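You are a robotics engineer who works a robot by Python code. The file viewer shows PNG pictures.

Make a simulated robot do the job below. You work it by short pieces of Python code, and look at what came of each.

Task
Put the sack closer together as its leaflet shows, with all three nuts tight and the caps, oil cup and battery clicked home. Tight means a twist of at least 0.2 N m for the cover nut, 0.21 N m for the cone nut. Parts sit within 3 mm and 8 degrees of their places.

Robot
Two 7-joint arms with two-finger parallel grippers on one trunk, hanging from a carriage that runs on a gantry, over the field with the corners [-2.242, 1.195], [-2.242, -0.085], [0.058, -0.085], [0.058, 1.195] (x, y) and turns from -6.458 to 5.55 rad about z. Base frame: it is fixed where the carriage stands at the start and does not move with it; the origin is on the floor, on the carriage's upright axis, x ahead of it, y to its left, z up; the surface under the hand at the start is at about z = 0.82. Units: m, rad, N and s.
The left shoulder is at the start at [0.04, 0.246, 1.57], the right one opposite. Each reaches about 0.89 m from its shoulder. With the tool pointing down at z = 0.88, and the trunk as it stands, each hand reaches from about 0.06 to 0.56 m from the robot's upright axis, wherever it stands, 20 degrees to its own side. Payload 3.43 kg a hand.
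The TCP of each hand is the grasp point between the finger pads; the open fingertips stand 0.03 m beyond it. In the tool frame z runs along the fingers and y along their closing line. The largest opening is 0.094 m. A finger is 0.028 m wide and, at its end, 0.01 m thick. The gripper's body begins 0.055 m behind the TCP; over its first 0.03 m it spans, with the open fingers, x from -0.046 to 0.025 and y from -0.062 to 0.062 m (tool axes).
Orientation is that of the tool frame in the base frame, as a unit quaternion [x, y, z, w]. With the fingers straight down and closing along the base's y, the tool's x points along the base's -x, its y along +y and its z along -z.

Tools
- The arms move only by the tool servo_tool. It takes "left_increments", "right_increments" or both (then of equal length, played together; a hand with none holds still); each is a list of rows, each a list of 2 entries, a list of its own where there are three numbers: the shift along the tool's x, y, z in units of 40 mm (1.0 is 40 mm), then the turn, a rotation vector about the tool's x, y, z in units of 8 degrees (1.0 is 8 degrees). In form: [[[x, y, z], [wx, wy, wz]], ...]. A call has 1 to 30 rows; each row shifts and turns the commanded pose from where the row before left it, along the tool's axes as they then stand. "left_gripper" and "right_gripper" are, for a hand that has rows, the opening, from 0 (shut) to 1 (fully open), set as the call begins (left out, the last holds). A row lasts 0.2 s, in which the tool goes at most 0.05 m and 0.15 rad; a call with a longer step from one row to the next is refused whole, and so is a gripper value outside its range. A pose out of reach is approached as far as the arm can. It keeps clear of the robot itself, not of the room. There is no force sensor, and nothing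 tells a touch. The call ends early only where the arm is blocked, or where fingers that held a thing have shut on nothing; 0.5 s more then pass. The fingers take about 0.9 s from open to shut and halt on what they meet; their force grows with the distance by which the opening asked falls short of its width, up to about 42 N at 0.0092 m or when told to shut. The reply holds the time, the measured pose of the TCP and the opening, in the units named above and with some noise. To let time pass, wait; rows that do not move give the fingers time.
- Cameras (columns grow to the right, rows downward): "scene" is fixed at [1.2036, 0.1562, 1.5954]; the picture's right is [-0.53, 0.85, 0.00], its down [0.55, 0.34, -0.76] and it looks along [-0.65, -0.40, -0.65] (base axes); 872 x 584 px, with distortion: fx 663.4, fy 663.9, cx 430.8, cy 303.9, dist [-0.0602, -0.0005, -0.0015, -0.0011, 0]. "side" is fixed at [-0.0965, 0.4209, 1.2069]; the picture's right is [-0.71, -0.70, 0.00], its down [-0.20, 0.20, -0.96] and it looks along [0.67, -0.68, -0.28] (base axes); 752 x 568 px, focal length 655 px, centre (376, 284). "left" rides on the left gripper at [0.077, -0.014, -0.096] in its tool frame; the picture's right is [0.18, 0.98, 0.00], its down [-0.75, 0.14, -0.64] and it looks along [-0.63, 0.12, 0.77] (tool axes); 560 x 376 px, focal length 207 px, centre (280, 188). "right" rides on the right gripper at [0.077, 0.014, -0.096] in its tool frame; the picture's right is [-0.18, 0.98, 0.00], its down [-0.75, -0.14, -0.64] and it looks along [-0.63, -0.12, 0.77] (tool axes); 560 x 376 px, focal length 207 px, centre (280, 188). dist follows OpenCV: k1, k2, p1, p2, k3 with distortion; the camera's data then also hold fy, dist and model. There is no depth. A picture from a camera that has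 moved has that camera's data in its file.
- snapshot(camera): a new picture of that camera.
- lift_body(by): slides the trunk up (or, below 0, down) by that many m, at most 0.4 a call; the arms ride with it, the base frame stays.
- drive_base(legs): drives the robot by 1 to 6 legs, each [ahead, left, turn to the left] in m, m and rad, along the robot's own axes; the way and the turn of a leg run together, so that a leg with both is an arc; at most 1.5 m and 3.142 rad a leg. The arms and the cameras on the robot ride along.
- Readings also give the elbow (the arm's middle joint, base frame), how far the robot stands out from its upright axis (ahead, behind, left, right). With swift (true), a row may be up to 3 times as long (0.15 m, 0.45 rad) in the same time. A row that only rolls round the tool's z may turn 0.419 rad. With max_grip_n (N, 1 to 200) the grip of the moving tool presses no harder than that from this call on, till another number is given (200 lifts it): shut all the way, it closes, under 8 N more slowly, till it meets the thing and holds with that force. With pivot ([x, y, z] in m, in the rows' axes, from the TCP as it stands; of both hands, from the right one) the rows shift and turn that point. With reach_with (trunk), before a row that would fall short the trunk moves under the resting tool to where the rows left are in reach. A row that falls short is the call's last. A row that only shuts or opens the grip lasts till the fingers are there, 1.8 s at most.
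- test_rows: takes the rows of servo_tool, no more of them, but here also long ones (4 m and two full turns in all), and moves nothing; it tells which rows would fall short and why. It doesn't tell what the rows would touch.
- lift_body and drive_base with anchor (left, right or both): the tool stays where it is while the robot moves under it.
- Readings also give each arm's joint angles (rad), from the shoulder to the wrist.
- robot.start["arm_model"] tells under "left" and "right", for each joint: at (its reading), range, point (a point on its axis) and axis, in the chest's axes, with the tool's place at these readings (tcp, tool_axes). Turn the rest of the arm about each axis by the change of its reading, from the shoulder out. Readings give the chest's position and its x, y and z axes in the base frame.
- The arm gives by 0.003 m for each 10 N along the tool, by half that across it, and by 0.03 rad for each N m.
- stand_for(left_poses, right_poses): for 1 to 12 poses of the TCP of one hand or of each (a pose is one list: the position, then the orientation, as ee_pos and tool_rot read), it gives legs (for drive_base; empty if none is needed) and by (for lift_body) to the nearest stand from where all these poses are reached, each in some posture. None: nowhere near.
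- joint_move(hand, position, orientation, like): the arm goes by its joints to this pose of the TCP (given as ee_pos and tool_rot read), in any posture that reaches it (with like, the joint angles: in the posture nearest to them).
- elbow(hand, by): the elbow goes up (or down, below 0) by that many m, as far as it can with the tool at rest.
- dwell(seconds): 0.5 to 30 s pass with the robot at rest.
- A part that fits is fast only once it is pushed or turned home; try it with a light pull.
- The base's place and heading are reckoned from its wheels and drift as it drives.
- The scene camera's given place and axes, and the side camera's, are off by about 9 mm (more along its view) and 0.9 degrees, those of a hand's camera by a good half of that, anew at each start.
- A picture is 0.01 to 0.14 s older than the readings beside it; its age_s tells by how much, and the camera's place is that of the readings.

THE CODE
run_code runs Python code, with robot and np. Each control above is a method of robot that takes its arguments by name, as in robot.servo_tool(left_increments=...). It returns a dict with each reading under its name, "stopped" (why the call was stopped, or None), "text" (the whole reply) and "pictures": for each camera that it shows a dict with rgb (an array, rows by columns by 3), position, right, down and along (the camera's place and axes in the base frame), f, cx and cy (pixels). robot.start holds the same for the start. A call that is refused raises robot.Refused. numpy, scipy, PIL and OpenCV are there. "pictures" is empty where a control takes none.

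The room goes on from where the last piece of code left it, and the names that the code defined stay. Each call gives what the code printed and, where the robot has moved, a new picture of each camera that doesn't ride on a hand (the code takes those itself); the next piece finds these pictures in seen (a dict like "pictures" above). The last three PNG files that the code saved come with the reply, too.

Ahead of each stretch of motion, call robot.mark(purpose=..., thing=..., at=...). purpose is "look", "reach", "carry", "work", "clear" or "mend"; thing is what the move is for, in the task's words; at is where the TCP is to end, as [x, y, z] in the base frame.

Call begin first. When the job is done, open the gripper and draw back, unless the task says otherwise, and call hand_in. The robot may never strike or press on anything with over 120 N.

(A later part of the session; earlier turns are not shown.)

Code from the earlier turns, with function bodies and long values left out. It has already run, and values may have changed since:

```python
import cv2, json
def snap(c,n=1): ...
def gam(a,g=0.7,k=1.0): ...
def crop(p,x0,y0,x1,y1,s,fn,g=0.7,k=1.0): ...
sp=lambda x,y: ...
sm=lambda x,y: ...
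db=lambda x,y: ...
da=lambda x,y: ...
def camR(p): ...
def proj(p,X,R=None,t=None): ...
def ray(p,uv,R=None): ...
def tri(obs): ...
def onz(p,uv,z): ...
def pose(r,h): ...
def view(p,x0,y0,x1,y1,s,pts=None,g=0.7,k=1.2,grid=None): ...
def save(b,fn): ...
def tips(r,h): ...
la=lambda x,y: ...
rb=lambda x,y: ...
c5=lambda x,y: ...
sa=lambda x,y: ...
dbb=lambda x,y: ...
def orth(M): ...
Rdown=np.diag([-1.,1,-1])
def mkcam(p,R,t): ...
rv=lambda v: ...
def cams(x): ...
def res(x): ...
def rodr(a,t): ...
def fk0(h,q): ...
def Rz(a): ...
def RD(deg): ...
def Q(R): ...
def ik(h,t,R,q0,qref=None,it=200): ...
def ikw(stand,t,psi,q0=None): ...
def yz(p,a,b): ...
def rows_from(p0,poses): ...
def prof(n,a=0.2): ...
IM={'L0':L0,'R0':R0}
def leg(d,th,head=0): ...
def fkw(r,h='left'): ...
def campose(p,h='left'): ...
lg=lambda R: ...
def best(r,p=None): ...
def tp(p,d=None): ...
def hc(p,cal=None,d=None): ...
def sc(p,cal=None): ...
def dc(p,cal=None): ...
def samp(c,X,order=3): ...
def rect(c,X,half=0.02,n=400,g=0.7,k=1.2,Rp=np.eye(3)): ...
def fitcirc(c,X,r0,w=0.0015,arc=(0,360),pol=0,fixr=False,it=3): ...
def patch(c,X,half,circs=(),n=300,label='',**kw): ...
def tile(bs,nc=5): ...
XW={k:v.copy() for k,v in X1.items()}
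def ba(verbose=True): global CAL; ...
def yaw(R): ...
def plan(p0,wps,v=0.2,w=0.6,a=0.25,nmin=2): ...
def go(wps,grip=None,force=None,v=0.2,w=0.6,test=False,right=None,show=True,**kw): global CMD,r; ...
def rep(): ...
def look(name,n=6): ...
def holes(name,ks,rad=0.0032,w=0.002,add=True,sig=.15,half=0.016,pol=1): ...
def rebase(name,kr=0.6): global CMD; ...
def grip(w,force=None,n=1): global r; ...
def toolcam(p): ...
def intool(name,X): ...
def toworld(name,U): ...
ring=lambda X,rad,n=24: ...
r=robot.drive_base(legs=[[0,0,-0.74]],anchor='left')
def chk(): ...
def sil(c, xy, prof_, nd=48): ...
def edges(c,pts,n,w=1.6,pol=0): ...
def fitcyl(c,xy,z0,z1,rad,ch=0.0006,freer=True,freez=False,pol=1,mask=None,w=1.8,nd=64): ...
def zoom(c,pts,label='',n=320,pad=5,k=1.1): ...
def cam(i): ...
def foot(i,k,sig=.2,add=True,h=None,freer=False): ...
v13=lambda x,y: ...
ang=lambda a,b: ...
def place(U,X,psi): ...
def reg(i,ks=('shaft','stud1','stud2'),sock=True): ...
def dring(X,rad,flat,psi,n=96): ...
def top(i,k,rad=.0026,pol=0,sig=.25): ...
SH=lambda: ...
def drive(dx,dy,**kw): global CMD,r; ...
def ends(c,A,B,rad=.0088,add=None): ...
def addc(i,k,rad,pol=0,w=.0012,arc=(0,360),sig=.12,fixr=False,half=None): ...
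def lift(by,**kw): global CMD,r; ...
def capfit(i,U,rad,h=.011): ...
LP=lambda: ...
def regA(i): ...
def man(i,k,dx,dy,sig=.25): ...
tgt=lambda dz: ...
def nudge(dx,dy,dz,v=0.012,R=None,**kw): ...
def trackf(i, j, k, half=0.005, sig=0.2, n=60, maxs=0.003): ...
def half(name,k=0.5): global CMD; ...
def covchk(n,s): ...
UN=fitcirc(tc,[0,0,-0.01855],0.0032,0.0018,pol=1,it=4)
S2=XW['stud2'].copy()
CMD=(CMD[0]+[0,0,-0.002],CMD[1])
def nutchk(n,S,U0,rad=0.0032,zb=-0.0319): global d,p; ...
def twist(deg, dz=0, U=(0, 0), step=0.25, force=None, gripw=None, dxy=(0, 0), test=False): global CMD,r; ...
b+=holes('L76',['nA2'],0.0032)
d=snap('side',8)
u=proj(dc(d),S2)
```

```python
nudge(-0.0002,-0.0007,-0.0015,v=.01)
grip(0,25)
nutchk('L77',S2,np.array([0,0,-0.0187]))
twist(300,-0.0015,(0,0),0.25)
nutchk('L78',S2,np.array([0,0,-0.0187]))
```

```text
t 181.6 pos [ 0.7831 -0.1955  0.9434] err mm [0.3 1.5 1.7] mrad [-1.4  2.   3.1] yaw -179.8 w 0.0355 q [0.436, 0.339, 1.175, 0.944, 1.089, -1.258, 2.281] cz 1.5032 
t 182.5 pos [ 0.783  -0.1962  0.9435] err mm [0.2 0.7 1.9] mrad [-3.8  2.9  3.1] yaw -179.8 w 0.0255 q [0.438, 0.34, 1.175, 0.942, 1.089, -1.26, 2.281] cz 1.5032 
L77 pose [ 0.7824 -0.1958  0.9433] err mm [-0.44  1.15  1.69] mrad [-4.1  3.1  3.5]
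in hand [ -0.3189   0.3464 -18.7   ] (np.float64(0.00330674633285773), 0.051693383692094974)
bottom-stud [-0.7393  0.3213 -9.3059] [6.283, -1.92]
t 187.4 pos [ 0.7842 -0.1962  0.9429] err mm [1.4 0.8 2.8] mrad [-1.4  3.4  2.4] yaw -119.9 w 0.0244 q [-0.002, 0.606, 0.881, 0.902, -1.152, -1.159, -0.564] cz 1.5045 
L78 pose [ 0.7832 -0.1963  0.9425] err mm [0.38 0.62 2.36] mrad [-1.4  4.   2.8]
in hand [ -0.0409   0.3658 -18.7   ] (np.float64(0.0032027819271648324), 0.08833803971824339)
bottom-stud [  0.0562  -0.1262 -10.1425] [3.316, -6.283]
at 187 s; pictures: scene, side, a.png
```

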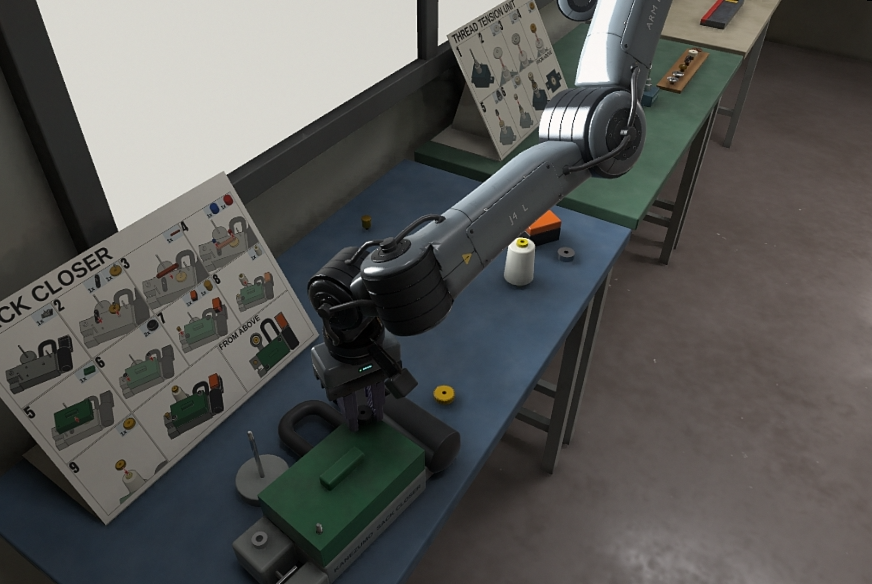

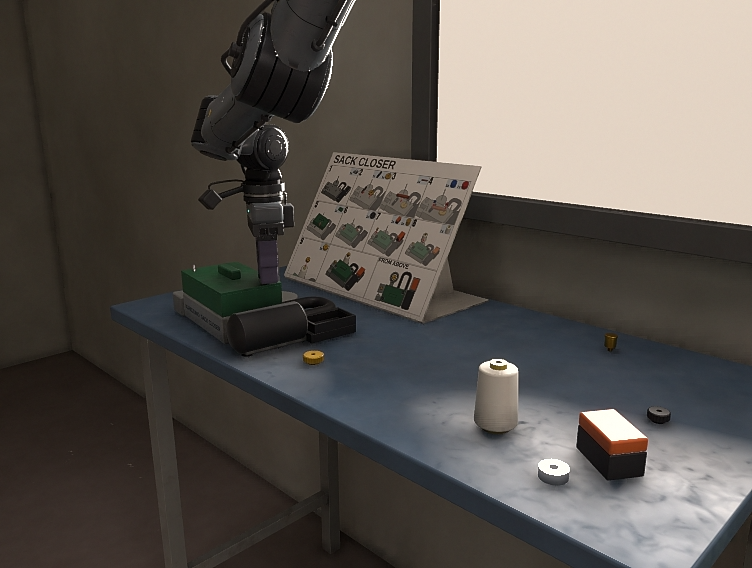

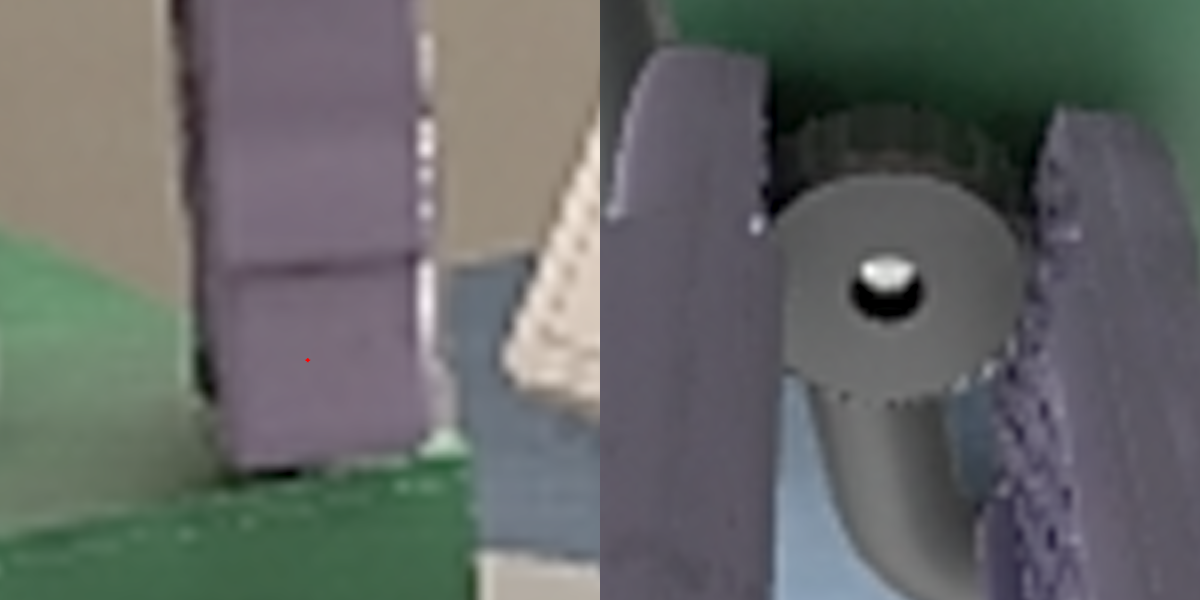

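```python
bs=[]
for n in ['L68','L71','L72','L73','L74','L75','L76','L77','L78']:
    p_=IM[n]; a=p_['avg']; x0,y0=277,162
    b=cv2.resize(a[y0:y0+18,x0:x0+18].mean(2),None,fx=16,fy=16,interpolation=cv2.INTER_CUBIC); lo=b.min(); hi=np.median(b)
    b=np.clip((b-lo)/(hi-lo),0,1.5)**0.6*190; b=np.ascontiguousarray(np.dstack([b]*3).clip(0,255).astype(np.uint8)); cv2.putText(b,n,(3,14),0,.5,(0,255,0)); bs.append(b)
save(tile(bs,5),'a.png')
bs=[]
for n in ['L72','L73','L74','L76','L77','L78']:
    b=view(IM[n],262,142,312,192,8,k=2.2); cv2.putText(b,n,(3,14),0,.5,(255,255,0)); bs.append(b)
save(tile(bs,3),'b.png')
```

```text
at 187 s; pictures: a.png, b.png
```

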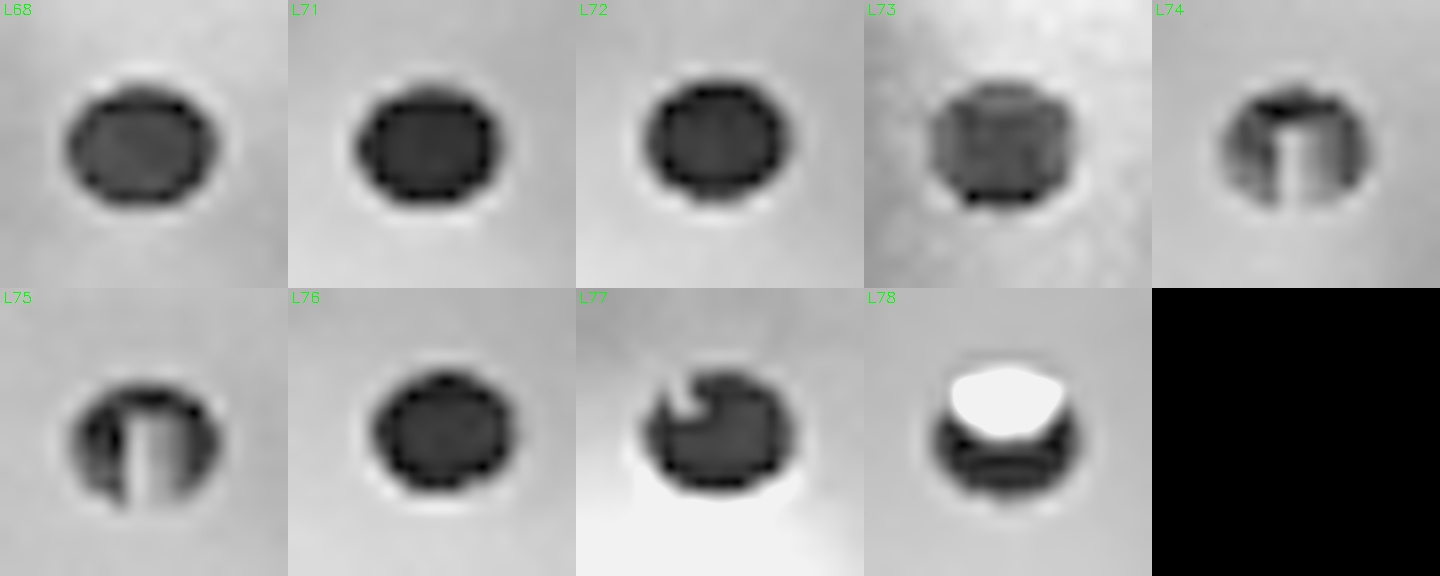

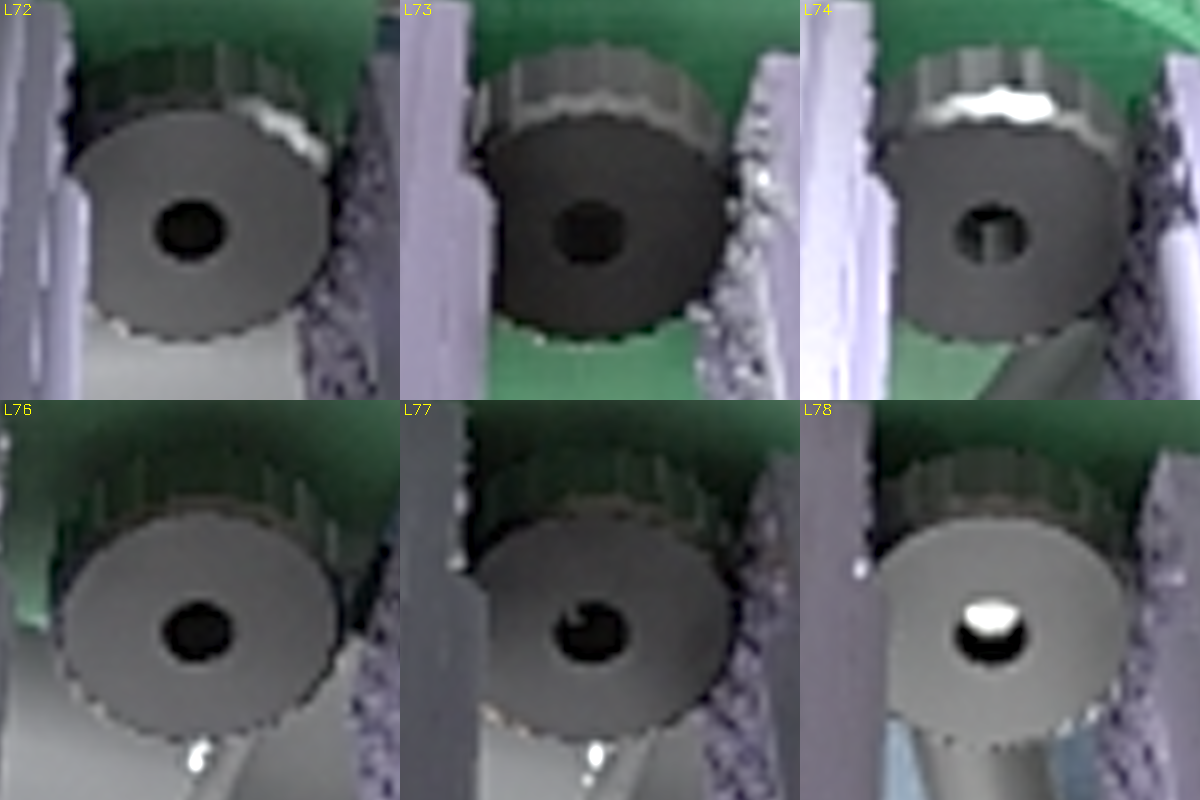

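```python
twist(150,0.0002,(0,0),0.25)
nutchk('L79',S2,np.array([0,0,-0.0187]))
```

```text
t 190.1 pos [ 0.7839 -0.1958  0.9422] err mm [1.  1.1 1.8] mrad [1.3 4.  0.6] yaw 90.0 w 0.0244 q [-0.119, 0.962, 0.176, 0.881, -1.182, -0.471, -2.63] cz 1.5044 
L79 pose [ 0.7838 -0.1963  0.9422] err mm [0.96 0.66 1.88] mrad [0.9 3.9 0.6]
in hand [  0.7942   0.7244 -18.7   ] (np.float64(0.0028515300802150006), 0.20267749298284787)
bottom-stud [  0.6394  -0.0123 -10.4222] [0.698, -6.283]
at 190 s; pictures: scene, side, a.png
```

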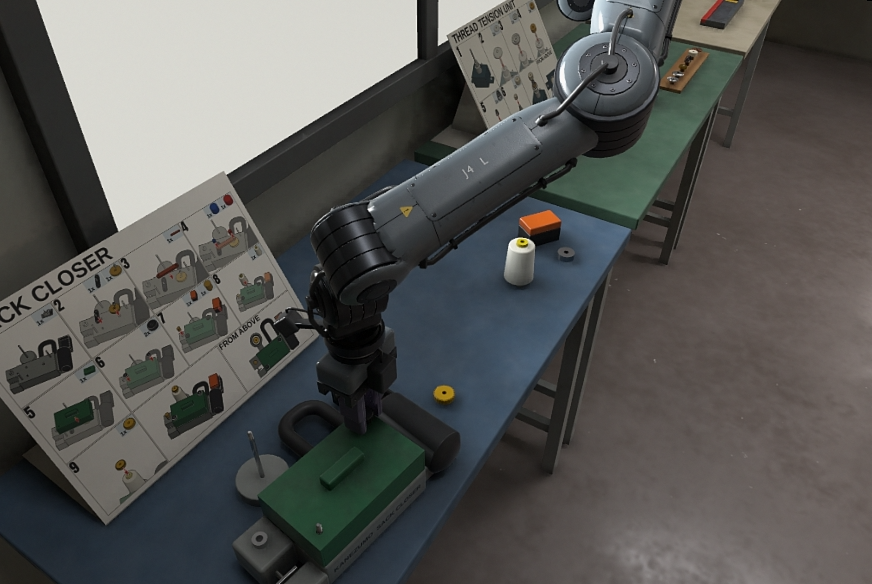

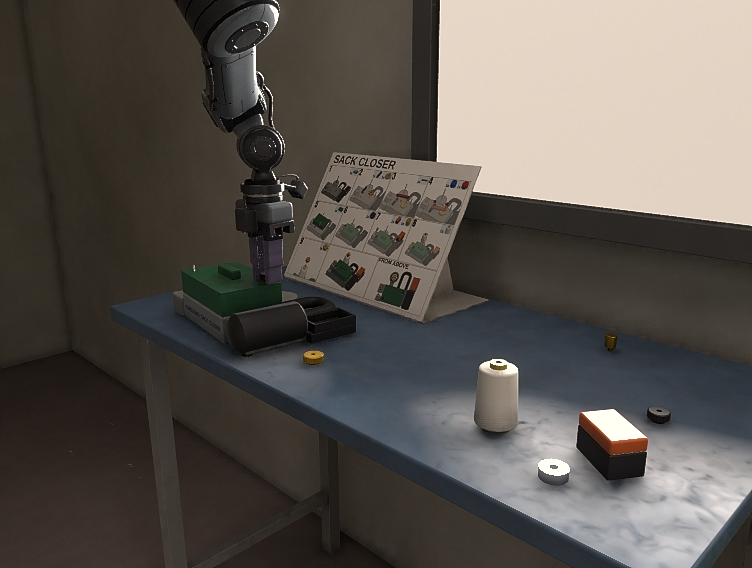

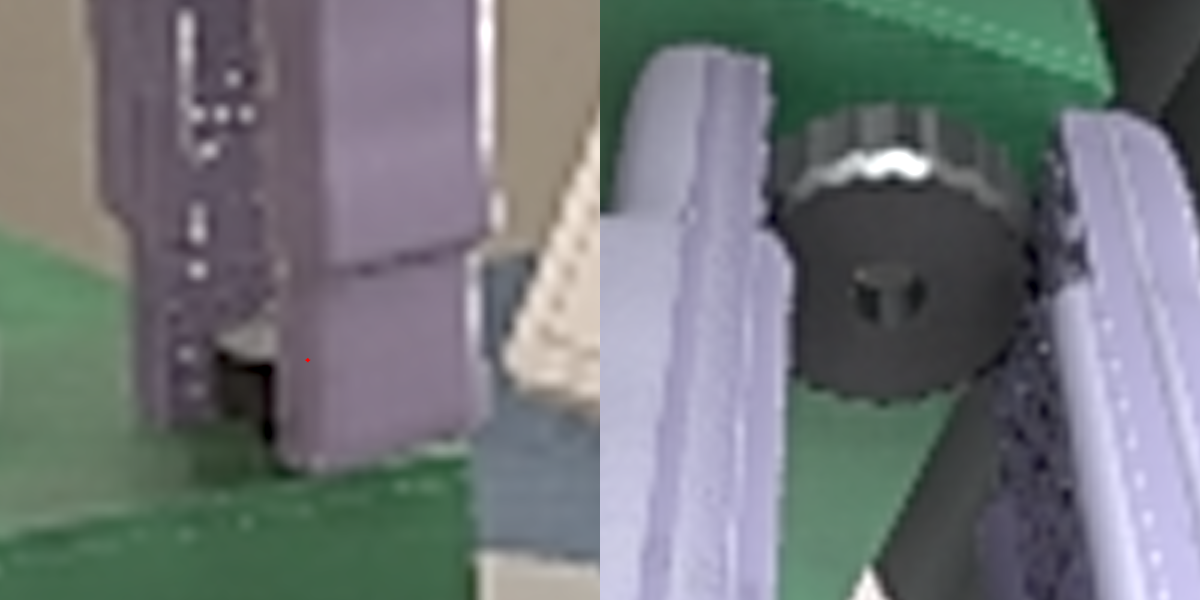

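```python
grip(0.035)
twist(-420,0.0003,(0,0),0.38,dxy=(-0.0002,-0.0002))
grip(0,25)
nutchk('L80',S2,np.array([0,0,-0.019]))
twist(200,-0.0006,(0,0),0.25)
nutchk('L81',S2,np.array([0,0,-0.019]))
```

```text
t 190.8 pos [ 0.7841 -0.1947  0.9415] err mm [1.3 2.2 1.2] mrad [1.8 3.1 0.5] yaw 90.0 w 0.0354 q [-0.115, 0.96, 0.173, 0.876, -1.178, -0.471, -2.635] cz 1.5044 
t 195.5 pos [ 0.7842 -0.1949  0.9418] err mm [1.6 2.2 1.2] mrad [-2.4 -5.4  8.2] yaw 150.5 w 0.0354 q [0.342, 0.314, 1.098, 1.014, 0.902, -1.36, 2.004] cz 1.5042 
t 196.6 pos [ 0.7835 -0.1959  0.9411] err mm [0.9 1.2 0.5] mrad [-1.9 -4.4  8.1] yaw 150.5 w 0.0259 q [0.342, 0.314, 1.096, 1.012, 0.904, -1.361, 2.004] cz 1.5042 
L80 pose [ 0.7832 -0.1957  0.9411] err mm [0.55 1.47 0.47] mrad [-1.9 -4.5  7.4]
in hand [  1.4377   0.5606 -19.    ] (np.float64(0.0032776023436844382), 0.057447593541412934)
bottom-stud [  0.2972   0.5088 -11.527 ] [6.283, -2.443]
t 200.5 pos [ 0.7831 -0.1956  0.9405] err mm [0.5 1.6 0.5] mrad [-0.3  3.7  4.2] yaw -49.8 w 0.0254 q [0.084, 0.401, 1.107, 1.056, -0.731, -1.421, 0.099] cz 1.5048 
L81 pose [ 0.7828 -0.1962  0.9405] err mm [0.15 0.96 0.49] mrad [-0.6  4.1  5. ]
in hand [  2.5695   0.6448 -19.    ] (np.float64(0.0030421715238527144), 0.08986216504384026)
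bottom-stud [ -0.38     0.0375 -12.113 ] [4.538, -5.934]
at 201 s; pictures: scene, side, a.png
```

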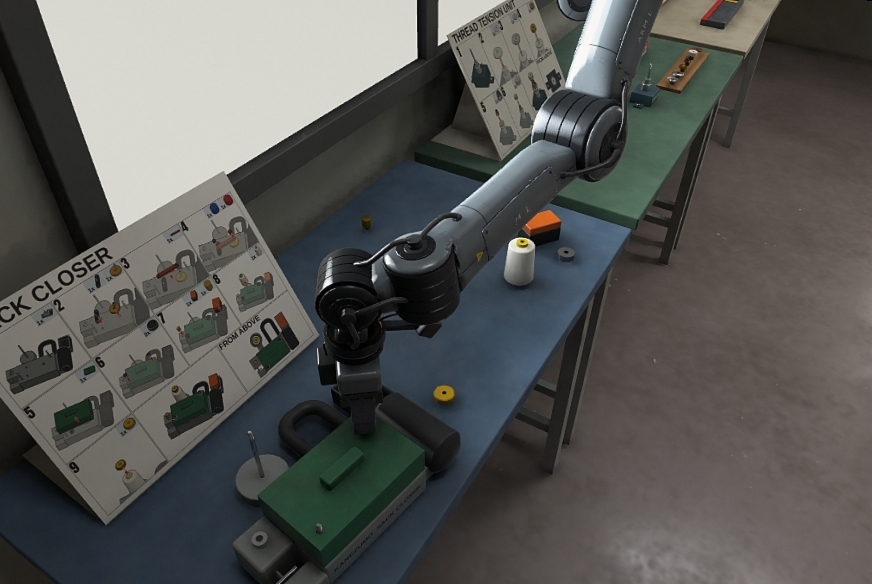

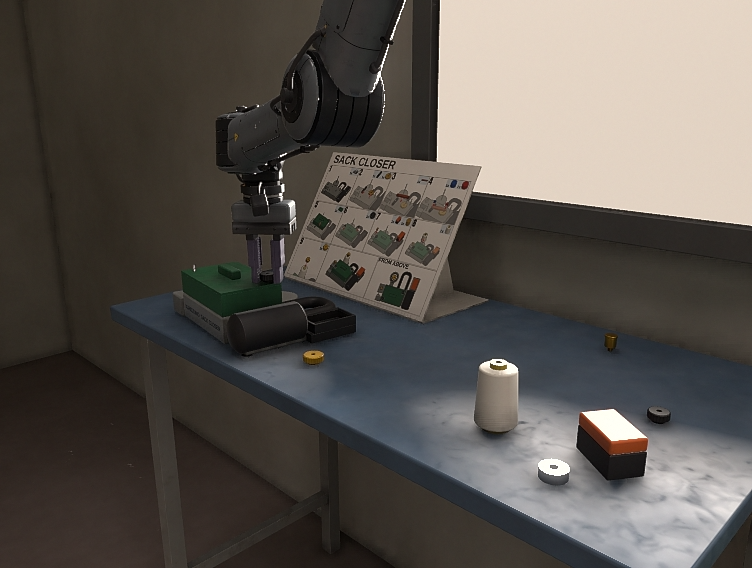

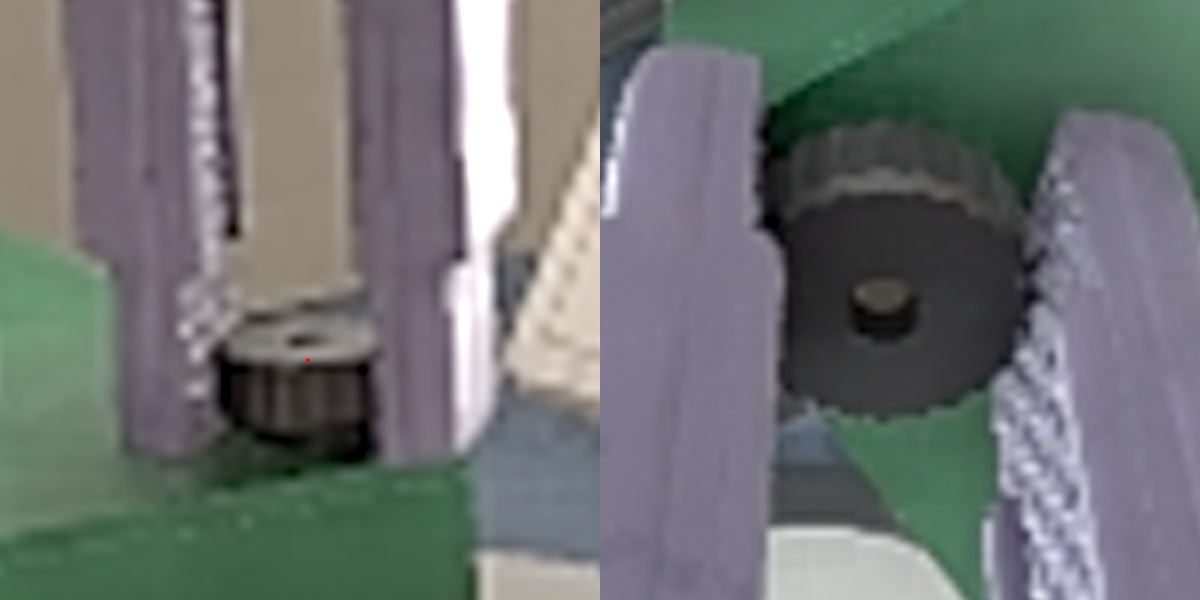

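```python
def unwrap(n,U,R_=0.0129,zr=(0.001,-0.009),ar=(110,250),N=560):
    tc=toolcam(IM[n]); th=np.radians(np.linspace(*ar,N)); zz=np.linspace(*zr,50)
    P=np.array(U)+np.stack(np.broadcast_arrays(R_*np.cos(th)[None],R_*np.sin(th)[None],zz[:,None]),2)
    v=samp(tc,P).mean(2); v=v/cv2.GaussianBlur(v,(0,0),sigmaX=30,sigmaY=1)
    b=np.clip(128+(v-1)*400,0,255).astype(np.uint8); b=np.ascontiguousarray(np.dstack([cv2.resize(b,None,fx=2,fy=2)]*3)); cv2.putText(b,n,(3,14),0,.5,(255,255,0)); return b
Us={'L72':(-.7,.13,-18.55),'L73':(-.44,.17,-18.55),'L74':(-.22,.34,-18.55),'L77':(-.32,.35,-18.7),'L78':(-.04,.37,-18.7),'L79':(.2,.5,-18.7),'L80':(1.44,.56,-19),'L81':(2.4,.6,-19)}
save(np.vstack([unwrap(n,np.array(u)/1e3) for n,u in Us.items()]),'a.png')
```

```text
at 201 s; pictures: a.png
```

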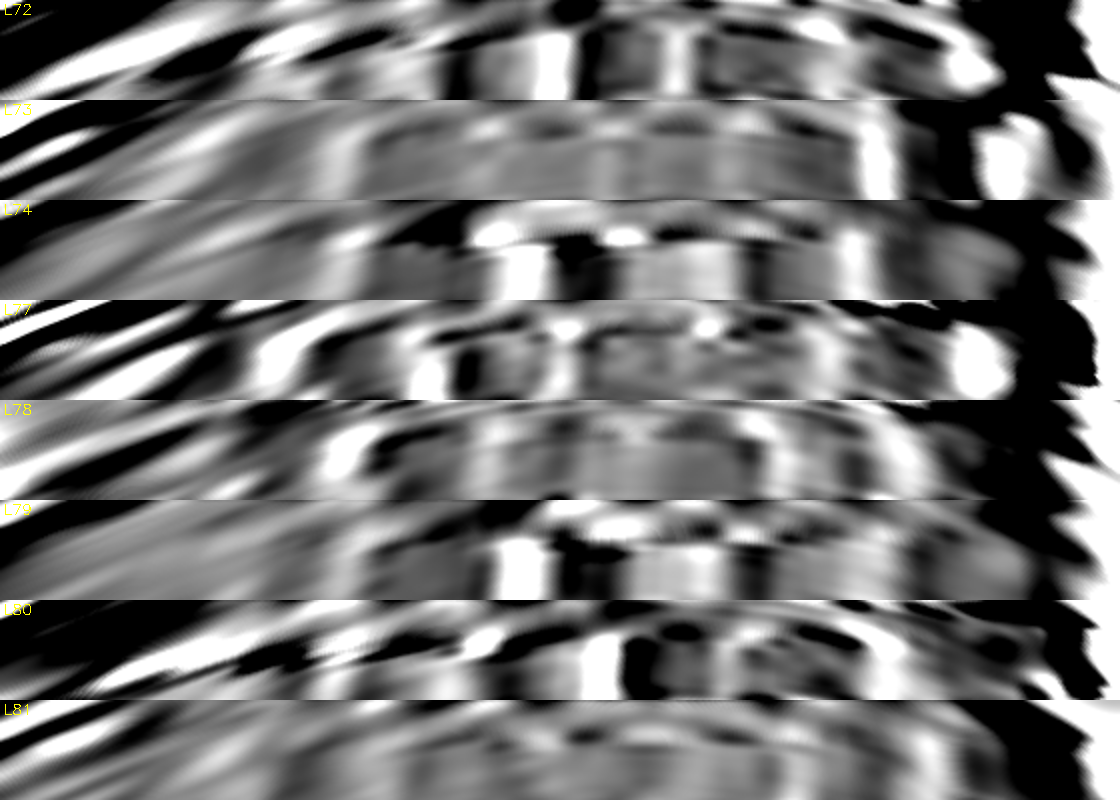

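```python
twist(75,0,(0.0008,0),0.2,dxy=(0,0.0003))
nutchk('L82',S2,np.array([0.002,0,-0.019]))
```

```text
t 202.7 pos [ 0.7847 -0.1955  0.9415] err mm [1.1 1.3 1.5] mrad [-1.9 -0.2  1. ] yaw -124.9 w 0.0241 q [-0.01, 0.621, 0.853, 0.892, -1.152, -1.127, -0.632] cz 1.5048 
L82 pose [ 0.7844 -0.1953  0.9414] err mm [0.79 1.47 1.39] mrad [-1.5  0.2  1.5]
in hand [  2.0681   0.4673 -19.    ] (np.float64(0.0031588409217943006), 0.08939047113059928)
bottom-stud [  0.2152  -0.7766 -11.2085] [3.316, -6.283]
at 203 s; pictures: scene, side, a.png
```

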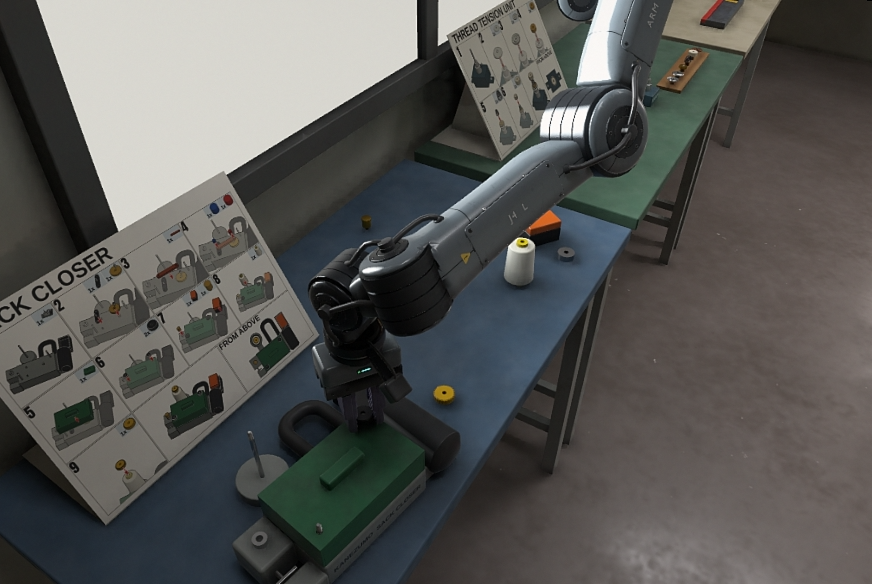

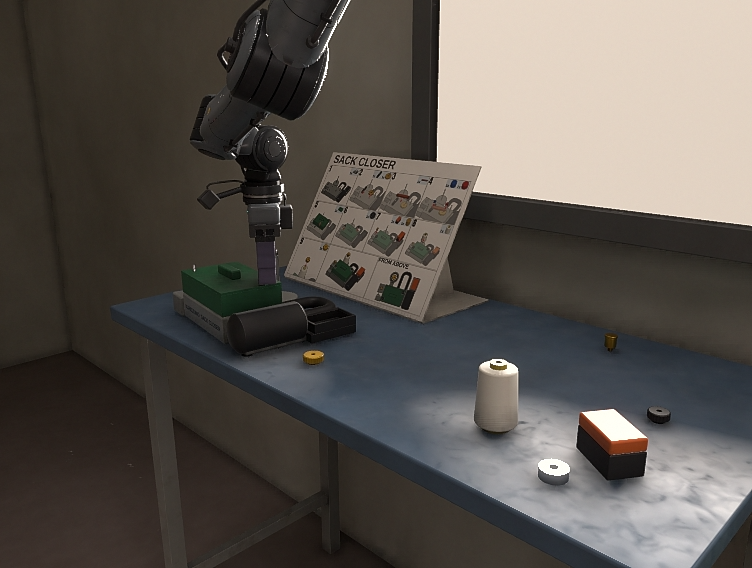

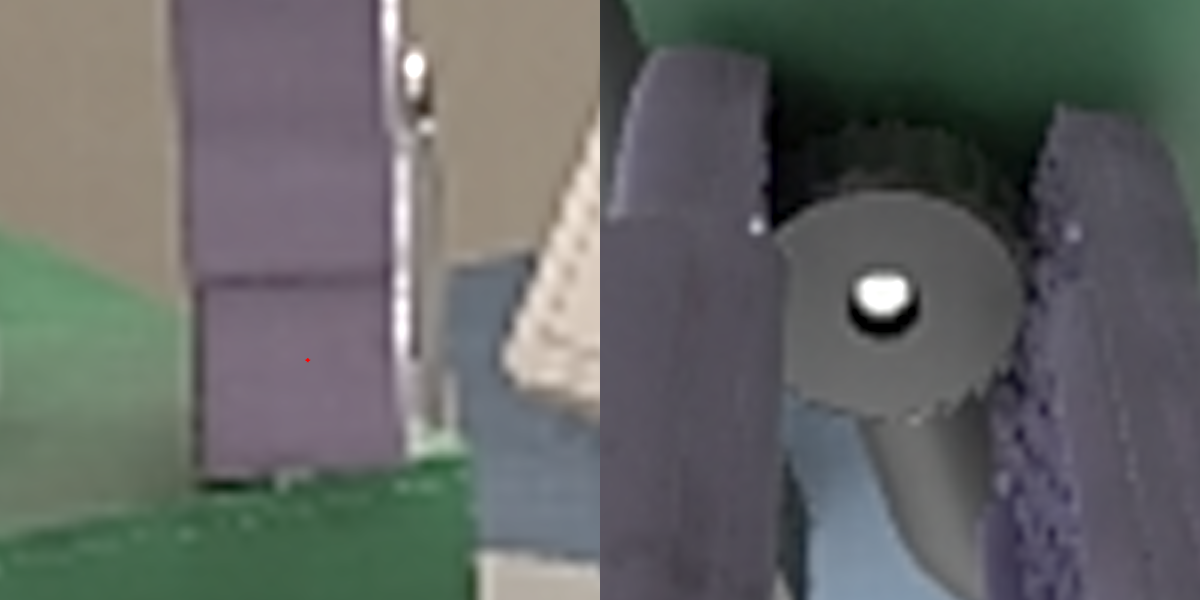

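```python
twist(75,0,(0.0008,0),0.2)
nutchk('L83',S2,np.array([0.002,0,-0.019]))
```

```text
t 204.9 pos [ 0.7839 -0.1966  0.9408] err mm [0.  1.2 0.8] mrad [ 1.9 -2.3  1. ] yaw 160.1 w 0.0241 q [-0.087, 0.824, 0.466, 0.855, -1.216, -0.744, -1.606] cz 1.5026 
L83 pose [ 0.7835 -0.1969  0.9404] err mm [-0.43  0.84  0.34] mrad [ 1.1 -1.6  1.1]
in hand [  1.965    0.4279 -19.    ] (np.float64(0.00327214442981828), 0.07795830241329882)
bottom-stud [ -1.3878   0.0652 -12.2574] [1.92, -6.283]
at 205 s; pictures: scene, side, a.png
```

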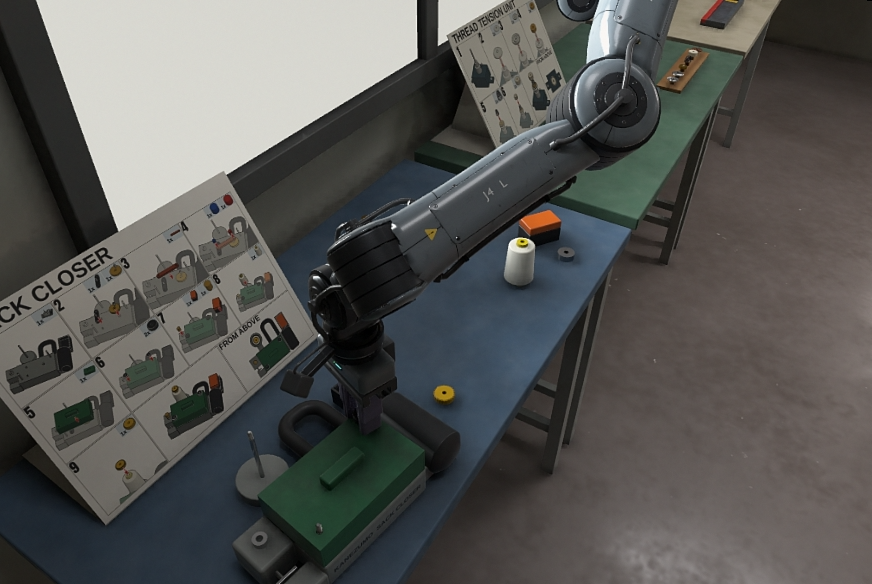

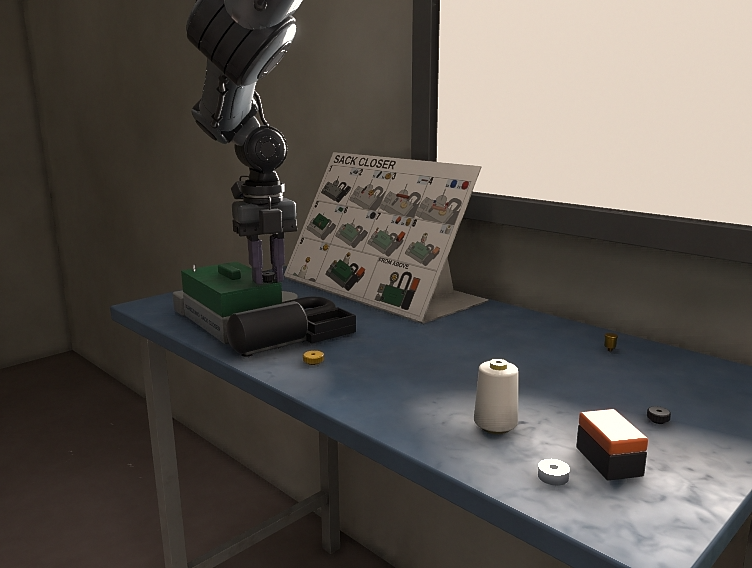

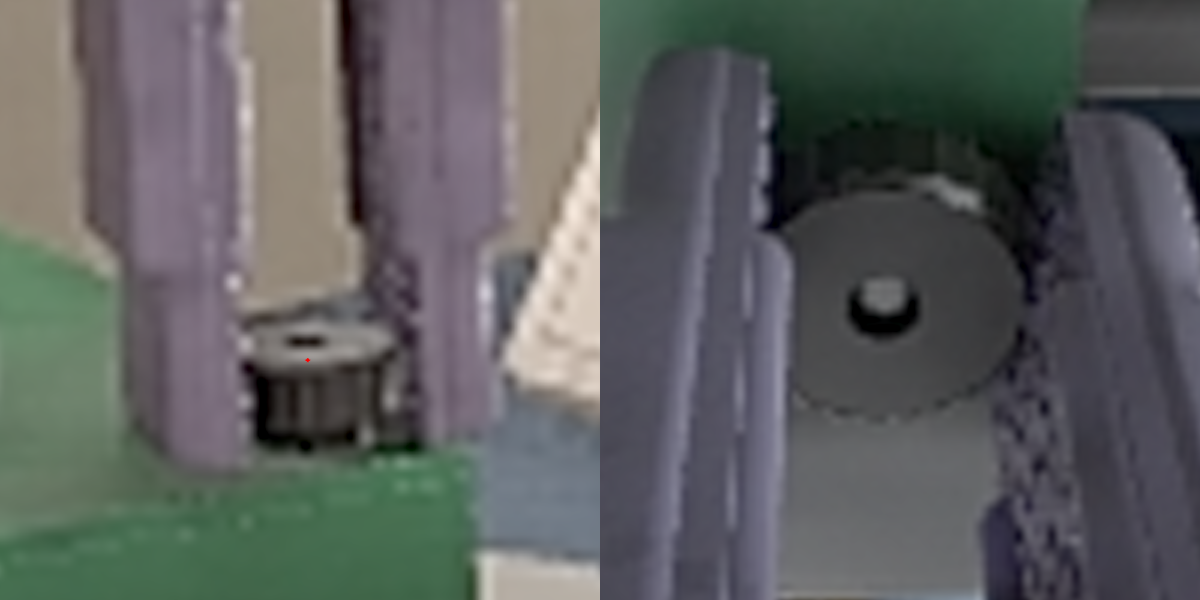

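```python
twist(80,0,(0.0008,0),0.2)
nutchk('L84',S2,np.array([0.002,0,-0.019]))
```

```text
t 207.1 pos [ 0.7833 -0.1972  0.94  ] err mm [ 0.3  1.  -0. ] mrad [-2.1 -1.5  0.7] yaw 80.0 w 0.0241 q [-0.12, 0.993, 0.099, 0.895, -1.154, -0.41, -2.759] cz 1.5041 
L84 pose [ 0.7829 -0.1971  0.94  ] err mm [-0.09  1.17  0.02] mrad [-2.3 -2.   1.2]
in hand [  2.6507   1.0026 -19.    ] (np.float64(0.0029636330429113774), 0.16455055855906608)
bottom-stud [  0.299    1.068  -12.5882] [0.524, -6.283]
at 207 s; pictures: scene, side, a.png
```

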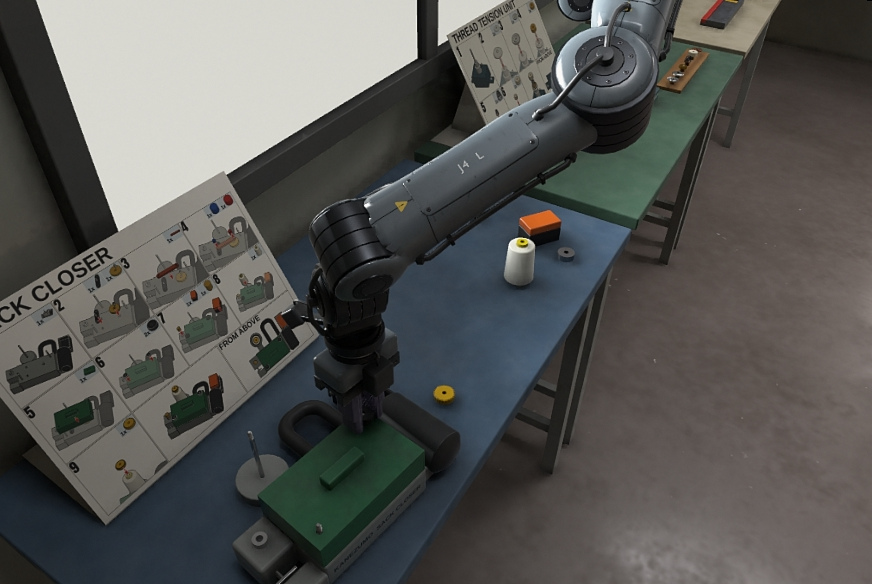

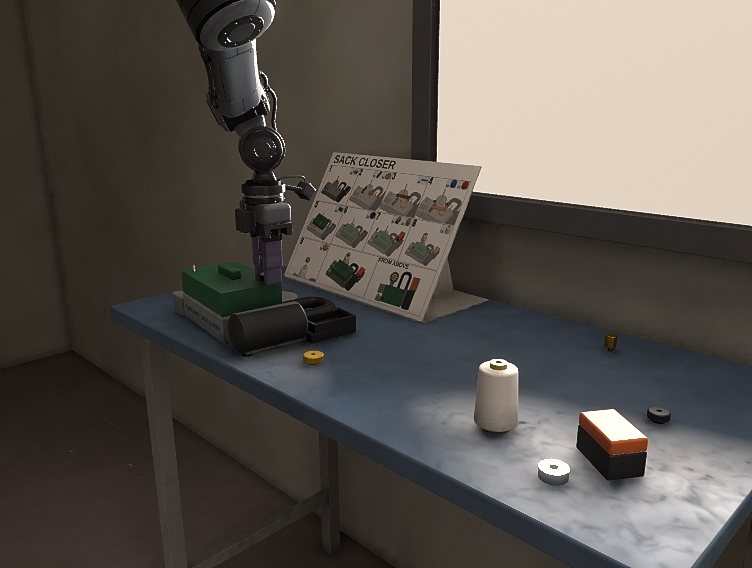

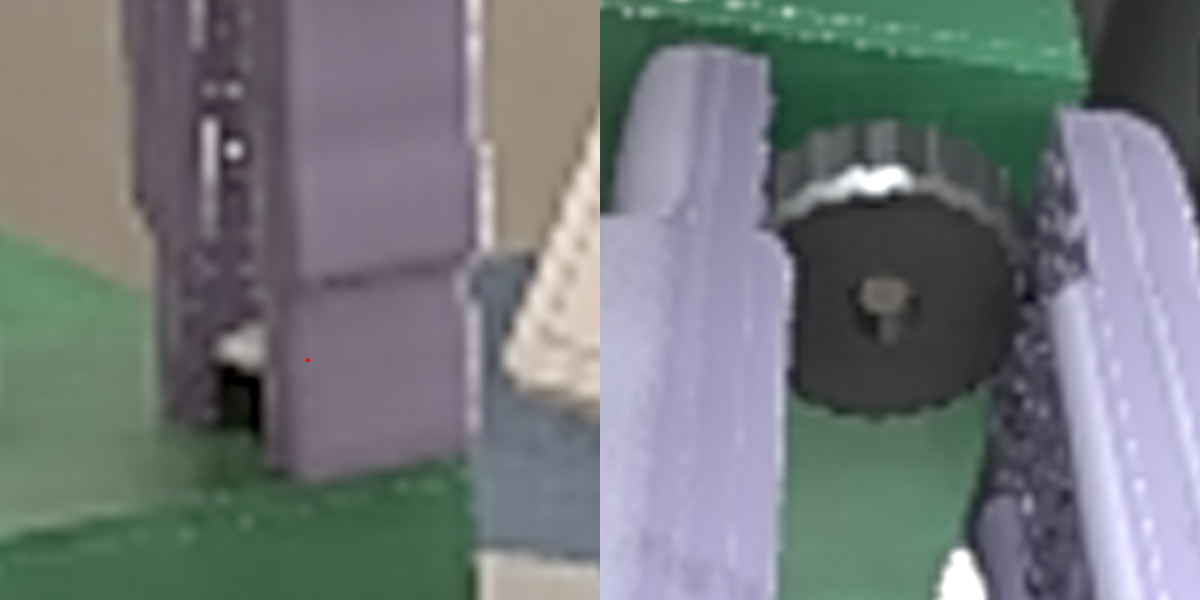

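```python
grip(0.035)
twist(-360,0.0008,(0,0),0.38,dxy=(0.7829-CMD[0][0],-0.1973-CMD[0][1]))
grip(0,25)
nutchk('L85',S2,np.array([0,0,-0.019]))
def yerr(): return lg(best(r)[1]@CMD[1].T)[2]*1e3
twist(70,-0.0002,(0,0),0.2)
nutchk('L86',S2,np.array([0,0,-0.019]))
```

```text
t 208.8 pos [ 0.7836 -0.1981  0.9413] err mm [0.5 0.1 1.3] mrad [-1.4 -1.7  0.7] yaw 80.0 w 0.0352 q [-0.119, 0.993, 0.098, 0.895, -1.155, -0.412, -2.758] cz 1.5041 
t 213.0 pos [ 0.783  -0.196   0.9415] err mm [0.1 1.3 0.7] mrad [-8.1  0.1  8.5] yaw 80.5 w 0.0352 q [0.197, 0.283, 1.07, 1.143, 0.356, -1.475, 1.344] cz 1.5033 
t 214.2 pos [ 0.783  -0.1961  0.9413] err mm [0.1 1.2 0.5] mrad [0.2 4.6 6.7] yaw 80.4 w 0.024 q [0.195, 0.29, 1.059, 1.134, 0.36, -1.48, 1.349] cz 1.5033 
L85 pose [ 0.7831 -0.1959  0.9408] err mm [ 0.22  1.38 -0.04] mrad [0.7 5.6 7.2]
in hand [  0.6467   0.7943 -19.    ] (np.float64(0.0029974800840894197), 0.2005576728306928)
bottom-stud [ -0.1016   0.352  -11.8392] [6.283, -3.665]
t 216.1 pos [ 0.783  -0.1964  0.9414] err mm [0.1 0.9 0.7] mrad [0.5 3.4 3.1] yaw 10.2 w 0.024 q [0.131, 0.311, 1.108, 1.148, -0.211, -1.485, 0.641] cz 1.5033 
L86 pose [ 0.7831 -0.1964  0.9409] err mm [0.23 0.85 0.29] mrad [0.5 3.5 2. ]
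in hand [  0.6278   0.1698 -19.    ] (np.float64(0.002539866520893074), 0.11920214550207175)
bottom-stud [ -0.0213  -0.1768 -11.7093] [5.585, -4.887]
at 216 s; pictures: scene, side, a.png
```

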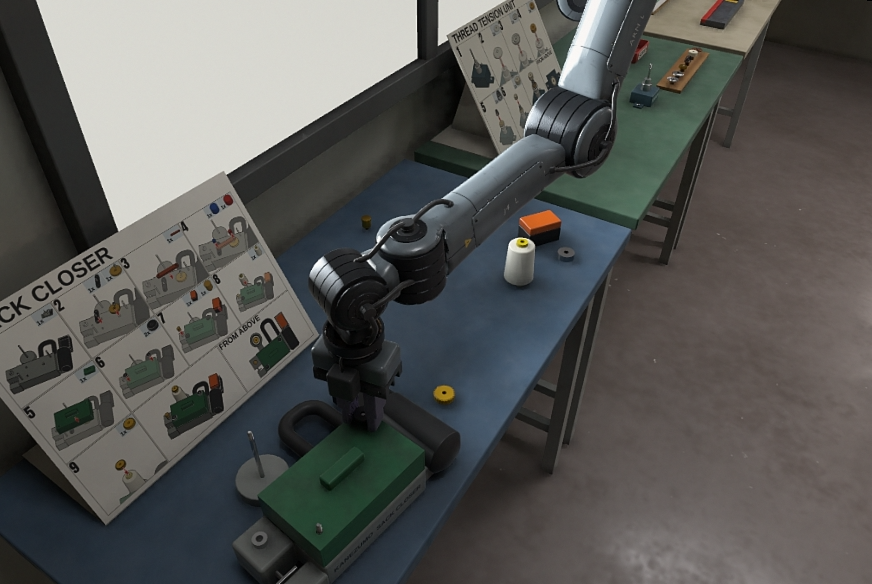

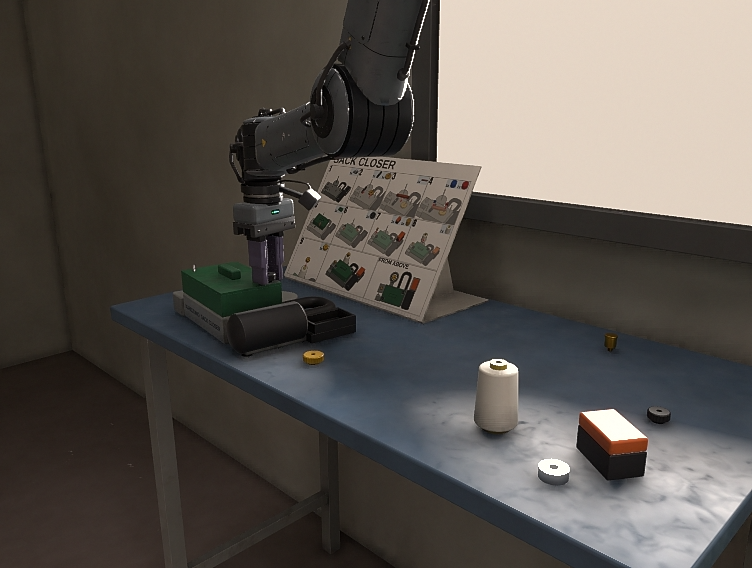

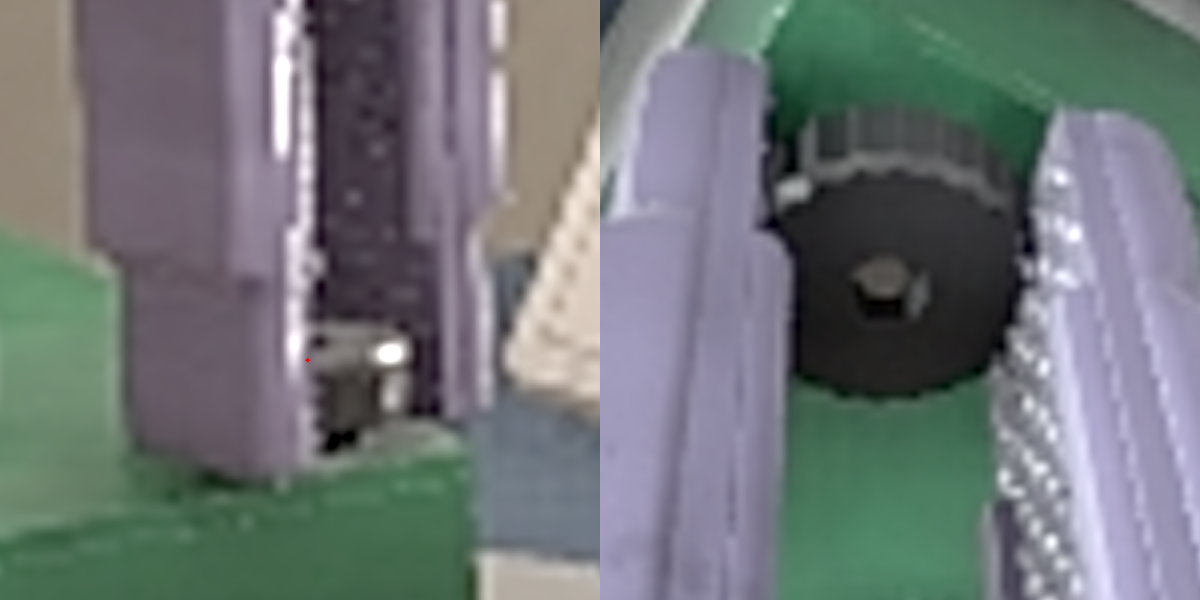

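```python
bs=[];uw=[]
for n in ['L78','L79','L80','L81','L82','L83','L84','L85','L86']:
    tc=toolcam(IM[n]); x0={'L78':0,'L79':.2,'L80':1.4,'L85':0,'L86':0}.get(n,2.1)
    Uo,ro,e=fitcirc(tc,[x0/1e3,.0004,-.019],0.0126,0.0012,arc=(-45,45),pol=0,fixr=True,it=4)
    Ui,ri,e2=fitcirc(tc,[x0/1e3,.0004,-.019],0.0118,0.001,arc=(130,230),pol=0,fixr=True,it=4)
    Us_,rs,e3=fitcirc(tc,[Uo[0]-.0013,.0004,-.019],0.0021,0.001,arc=(-80,80),pol=-1,fixr=True,it=5)
    print(n,np.round(Uo[:2]*1e3,2),np.round(Ui[:2]*1e3,2),np.round(Us_[:2]*1e3,2),'par',round((Uo[0]-Us_[0])*1e3,2),round(e,2),round(e3,2))
    bs.append(patch(tc,Uo,0.006,[(Us_,rs),(Uo,.0032)],n=280,label=n,k=2)); uw.append(unwrap(n,Uo))
save(tile(bs,5),'a.png'); save(np.vstack(uw),'b.png')
```

```text
L78 [-0.01 -0.24] [-0.08  0.4 ] [-2.29 -0.07] par 2.28 0.28 0.03
L79 [0.09 0.34] [-0.12  0.72] [-1.91  0.17] par 2.0 0.2 0.16
L80 [1.61 0.53] [0.84 0.84] [-1.26  0.28] par 2.88 0.19 0.05
L81 [1.71 0.71] [1.59 0.72] [ 0.2  -0.07] par 1.51 0.2 0.05
L82 [1.59 1.24] [1.69 0.44] [0.3  0.09] par 1.29 0.2 0.05
L83 [1.94 0.59] [1.66 0.46] [0.16 0.24] par 1.78 0.25 0.06
L84 [1.82 0.17] [1.55 0.6 ] [0.29 0.16] par 1.53 0.17 0.07
L85 [-0.16  0.2 ] [-0.23  0.56] [-1.49 -0.17] par 1.33 0.19 0.06
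L86 [-0.21  0.19] [-0.33  0.48] [-1.45 -0.2 ] par 1.24 0.12 0.05
at 216 s; pictures: a.png, b.png
```

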